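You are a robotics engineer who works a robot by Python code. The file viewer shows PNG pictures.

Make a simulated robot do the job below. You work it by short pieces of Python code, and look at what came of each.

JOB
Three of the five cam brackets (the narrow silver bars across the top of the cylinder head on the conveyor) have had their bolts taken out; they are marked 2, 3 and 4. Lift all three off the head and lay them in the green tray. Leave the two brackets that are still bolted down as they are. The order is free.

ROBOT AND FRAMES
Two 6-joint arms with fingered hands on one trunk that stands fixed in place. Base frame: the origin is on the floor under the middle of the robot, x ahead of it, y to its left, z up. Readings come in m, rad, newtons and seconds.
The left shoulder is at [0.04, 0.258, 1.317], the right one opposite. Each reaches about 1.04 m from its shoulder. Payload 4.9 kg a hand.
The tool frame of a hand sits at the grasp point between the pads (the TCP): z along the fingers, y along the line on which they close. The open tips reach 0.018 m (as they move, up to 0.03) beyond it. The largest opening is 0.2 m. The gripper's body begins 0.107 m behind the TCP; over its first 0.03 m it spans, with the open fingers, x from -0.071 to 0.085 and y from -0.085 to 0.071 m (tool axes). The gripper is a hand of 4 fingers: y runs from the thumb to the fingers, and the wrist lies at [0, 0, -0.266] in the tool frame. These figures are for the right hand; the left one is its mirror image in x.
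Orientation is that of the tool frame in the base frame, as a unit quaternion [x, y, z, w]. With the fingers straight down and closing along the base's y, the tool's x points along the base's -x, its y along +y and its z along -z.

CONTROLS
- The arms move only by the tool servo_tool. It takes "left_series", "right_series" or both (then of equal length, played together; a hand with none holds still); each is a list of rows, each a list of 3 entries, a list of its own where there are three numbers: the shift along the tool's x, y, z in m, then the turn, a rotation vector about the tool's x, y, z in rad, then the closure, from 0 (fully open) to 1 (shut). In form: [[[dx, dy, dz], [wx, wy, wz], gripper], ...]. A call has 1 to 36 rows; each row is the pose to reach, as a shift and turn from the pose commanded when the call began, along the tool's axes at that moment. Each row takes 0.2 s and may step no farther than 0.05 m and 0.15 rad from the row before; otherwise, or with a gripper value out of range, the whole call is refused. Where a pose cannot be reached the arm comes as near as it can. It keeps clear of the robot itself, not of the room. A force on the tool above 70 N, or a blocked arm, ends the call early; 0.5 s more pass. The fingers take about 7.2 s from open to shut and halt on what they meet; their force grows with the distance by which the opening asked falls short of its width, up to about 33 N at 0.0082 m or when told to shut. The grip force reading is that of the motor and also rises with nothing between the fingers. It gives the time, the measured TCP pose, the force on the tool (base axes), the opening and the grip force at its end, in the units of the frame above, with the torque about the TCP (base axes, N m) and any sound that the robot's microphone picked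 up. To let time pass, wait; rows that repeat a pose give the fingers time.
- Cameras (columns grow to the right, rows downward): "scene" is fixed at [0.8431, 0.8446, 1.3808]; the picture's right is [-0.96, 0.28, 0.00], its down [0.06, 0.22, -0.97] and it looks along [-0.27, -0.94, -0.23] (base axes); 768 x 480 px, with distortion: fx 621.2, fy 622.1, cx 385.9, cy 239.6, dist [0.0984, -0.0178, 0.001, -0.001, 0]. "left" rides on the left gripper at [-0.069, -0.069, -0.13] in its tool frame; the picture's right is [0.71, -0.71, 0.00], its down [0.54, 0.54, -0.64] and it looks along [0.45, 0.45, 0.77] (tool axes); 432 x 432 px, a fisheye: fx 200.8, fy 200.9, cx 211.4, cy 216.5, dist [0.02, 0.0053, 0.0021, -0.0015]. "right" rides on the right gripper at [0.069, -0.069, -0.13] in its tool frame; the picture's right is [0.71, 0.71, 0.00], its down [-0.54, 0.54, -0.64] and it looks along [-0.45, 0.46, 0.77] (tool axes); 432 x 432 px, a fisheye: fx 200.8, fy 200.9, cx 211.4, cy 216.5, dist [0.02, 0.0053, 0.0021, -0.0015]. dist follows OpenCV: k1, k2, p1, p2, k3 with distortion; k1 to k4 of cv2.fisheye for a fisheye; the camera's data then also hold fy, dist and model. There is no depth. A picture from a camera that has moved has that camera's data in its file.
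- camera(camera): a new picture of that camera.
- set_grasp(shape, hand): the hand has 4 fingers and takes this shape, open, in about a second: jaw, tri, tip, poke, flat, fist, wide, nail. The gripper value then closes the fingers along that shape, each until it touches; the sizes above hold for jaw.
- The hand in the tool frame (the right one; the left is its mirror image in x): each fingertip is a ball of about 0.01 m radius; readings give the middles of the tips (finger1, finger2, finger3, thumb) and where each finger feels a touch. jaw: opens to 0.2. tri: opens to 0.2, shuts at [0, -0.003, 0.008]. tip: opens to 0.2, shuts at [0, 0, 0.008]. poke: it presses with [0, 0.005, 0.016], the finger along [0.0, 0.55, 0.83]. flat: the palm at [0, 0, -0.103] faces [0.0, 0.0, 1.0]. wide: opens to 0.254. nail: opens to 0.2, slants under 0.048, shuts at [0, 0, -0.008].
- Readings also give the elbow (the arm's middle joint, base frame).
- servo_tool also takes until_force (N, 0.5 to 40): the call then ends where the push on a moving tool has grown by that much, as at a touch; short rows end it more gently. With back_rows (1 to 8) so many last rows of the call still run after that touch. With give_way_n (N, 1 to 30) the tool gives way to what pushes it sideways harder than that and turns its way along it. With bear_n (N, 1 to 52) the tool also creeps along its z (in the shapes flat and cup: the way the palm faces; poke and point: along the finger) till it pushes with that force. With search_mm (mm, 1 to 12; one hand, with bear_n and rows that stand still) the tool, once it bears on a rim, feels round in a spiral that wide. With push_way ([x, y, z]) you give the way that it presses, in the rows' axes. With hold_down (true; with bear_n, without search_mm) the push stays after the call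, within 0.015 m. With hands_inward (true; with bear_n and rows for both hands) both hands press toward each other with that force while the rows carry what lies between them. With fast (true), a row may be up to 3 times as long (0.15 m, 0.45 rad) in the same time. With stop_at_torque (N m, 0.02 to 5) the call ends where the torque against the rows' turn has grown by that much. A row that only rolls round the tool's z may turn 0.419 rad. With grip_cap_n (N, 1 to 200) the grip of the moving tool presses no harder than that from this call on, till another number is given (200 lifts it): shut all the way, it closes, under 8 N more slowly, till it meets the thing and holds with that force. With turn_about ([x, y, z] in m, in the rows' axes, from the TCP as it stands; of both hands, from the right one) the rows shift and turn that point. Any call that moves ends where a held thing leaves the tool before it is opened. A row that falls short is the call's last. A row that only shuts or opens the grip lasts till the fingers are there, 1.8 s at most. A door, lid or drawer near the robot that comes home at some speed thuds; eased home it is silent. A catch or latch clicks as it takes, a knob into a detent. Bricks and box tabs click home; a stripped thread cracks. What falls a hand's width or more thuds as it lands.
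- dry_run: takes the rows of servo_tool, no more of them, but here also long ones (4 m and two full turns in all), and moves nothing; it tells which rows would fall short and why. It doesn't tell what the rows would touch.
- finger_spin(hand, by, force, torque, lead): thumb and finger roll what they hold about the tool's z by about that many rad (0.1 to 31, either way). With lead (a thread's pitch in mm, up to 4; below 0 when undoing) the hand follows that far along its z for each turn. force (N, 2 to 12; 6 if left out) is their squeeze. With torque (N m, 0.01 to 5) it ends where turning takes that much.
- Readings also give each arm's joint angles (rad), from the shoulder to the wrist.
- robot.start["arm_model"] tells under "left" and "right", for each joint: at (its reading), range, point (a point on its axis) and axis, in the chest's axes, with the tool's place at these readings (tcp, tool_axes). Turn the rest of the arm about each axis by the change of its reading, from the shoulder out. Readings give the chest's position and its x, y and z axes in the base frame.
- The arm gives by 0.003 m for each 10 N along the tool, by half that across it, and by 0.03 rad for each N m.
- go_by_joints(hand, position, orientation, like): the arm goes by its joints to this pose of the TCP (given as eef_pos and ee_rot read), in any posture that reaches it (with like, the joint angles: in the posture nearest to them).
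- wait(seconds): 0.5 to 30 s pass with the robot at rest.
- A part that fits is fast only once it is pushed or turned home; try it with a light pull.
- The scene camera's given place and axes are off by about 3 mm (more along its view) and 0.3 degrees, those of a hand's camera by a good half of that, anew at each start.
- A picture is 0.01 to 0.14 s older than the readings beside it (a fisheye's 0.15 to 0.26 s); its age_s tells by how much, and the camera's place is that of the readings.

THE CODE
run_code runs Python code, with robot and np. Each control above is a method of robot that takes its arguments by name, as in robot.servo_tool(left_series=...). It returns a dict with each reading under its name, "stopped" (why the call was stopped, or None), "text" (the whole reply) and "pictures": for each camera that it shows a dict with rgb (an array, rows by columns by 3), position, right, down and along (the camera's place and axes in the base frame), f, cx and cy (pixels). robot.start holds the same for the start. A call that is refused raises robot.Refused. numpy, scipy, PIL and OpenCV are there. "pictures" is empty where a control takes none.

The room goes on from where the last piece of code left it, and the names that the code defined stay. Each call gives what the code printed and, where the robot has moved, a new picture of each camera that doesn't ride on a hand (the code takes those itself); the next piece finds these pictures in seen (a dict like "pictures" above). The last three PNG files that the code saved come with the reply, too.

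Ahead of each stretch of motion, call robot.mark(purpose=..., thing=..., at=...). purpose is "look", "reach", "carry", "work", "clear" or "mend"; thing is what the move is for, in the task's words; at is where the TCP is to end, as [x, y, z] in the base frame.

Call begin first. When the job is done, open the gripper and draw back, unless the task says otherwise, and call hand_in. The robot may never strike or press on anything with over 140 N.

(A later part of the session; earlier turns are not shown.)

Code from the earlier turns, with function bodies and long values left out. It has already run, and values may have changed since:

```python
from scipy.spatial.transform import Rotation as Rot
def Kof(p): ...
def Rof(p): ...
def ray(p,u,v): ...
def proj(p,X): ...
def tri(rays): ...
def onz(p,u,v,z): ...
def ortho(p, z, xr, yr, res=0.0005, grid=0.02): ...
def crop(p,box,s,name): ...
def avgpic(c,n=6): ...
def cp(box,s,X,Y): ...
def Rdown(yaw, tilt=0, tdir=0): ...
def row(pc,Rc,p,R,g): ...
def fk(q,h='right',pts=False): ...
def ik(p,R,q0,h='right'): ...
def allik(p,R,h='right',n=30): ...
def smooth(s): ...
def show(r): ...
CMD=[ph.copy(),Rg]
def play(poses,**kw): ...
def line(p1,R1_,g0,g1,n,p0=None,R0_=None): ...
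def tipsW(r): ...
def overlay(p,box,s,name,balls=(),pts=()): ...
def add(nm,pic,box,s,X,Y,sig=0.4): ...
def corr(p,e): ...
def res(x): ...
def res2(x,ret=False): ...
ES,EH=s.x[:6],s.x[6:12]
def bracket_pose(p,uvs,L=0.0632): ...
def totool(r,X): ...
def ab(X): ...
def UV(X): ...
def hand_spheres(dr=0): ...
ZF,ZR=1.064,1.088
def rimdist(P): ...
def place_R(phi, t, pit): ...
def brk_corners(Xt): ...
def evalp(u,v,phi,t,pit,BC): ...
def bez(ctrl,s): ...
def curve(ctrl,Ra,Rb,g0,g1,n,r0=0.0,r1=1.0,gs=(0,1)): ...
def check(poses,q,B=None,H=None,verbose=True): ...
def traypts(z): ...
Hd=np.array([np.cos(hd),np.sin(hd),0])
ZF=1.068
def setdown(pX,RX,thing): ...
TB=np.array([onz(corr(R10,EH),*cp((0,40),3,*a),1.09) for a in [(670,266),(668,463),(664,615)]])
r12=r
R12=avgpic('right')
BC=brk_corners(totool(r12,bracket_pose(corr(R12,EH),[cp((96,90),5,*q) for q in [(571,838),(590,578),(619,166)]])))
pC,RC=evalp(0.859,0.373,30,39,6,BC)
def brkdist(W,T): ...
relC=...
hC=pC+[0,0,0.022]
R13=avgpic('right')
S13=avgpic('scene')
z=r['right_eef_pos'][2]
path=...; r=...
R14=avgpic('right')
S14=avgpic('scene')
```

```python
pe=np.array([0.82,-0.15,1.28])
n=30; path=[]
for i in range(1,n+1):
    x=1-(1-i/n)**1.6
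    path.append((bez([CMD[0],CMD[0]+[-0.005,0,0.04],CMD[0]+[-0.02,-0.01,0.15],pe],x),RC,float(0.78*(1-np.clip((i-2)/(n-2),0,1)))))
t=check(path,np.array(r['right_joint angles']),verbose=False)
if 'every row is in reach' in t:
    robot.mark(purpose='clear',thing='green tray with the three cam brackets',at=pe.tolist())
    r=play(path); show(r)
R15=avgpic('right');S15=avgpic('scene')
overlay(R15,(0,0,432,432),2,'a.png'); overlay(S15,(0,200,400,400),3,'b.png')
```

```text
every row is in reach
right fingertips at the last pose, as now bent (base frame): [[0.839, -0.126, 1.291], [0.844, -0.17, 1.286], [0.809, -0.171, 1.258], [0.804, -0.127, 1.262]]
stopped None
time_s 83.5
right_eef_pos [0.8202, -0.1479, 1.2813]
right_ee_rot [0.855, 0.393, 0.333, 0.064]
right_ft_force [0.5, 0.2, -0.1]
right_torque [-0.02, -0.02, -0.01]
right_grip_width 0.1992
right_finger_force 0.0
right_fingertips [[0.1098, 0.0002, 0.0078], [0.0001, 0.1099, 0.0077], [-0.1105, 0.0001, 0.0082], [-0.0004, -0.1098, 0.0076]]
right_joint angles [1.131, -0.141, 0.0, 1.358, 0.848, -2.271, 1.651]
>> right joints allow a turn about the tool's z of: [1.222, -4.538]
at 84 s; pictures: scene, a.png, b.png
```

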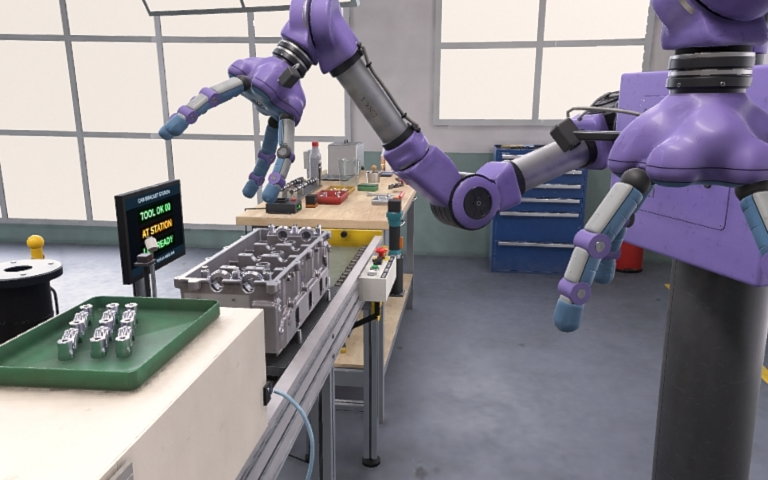

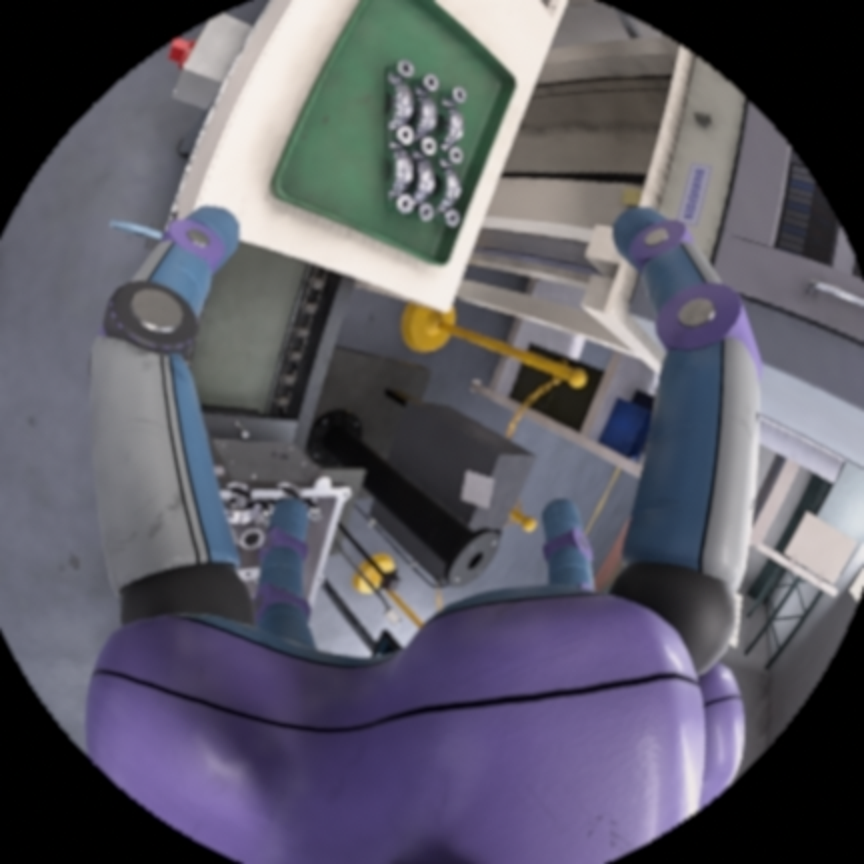

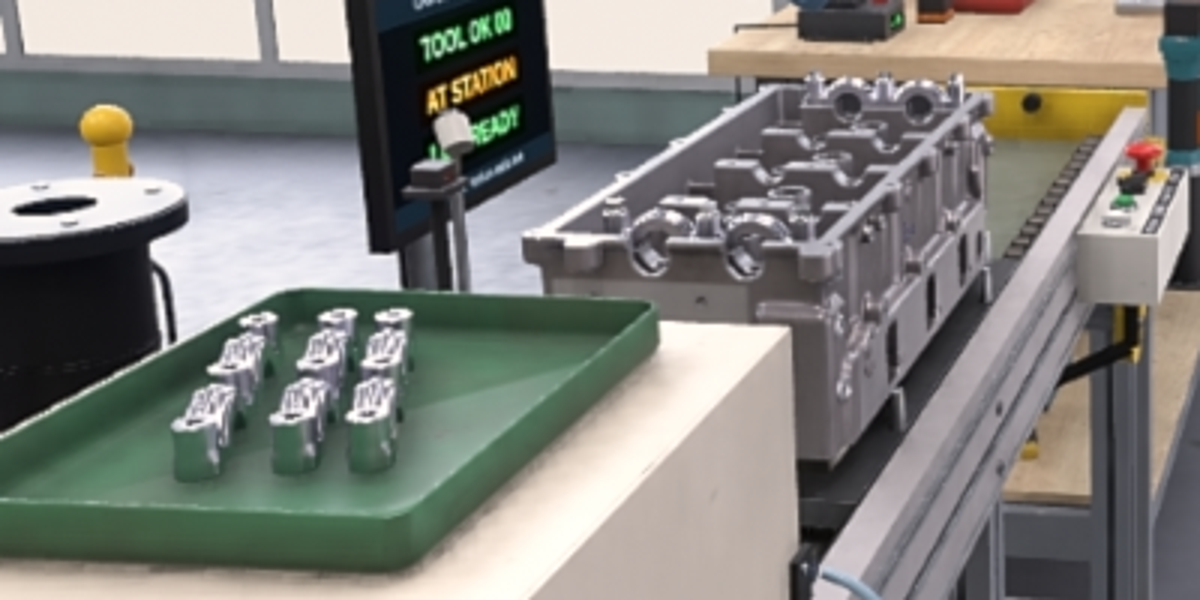

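Request:
hand_in()

```text
Handed in.
```

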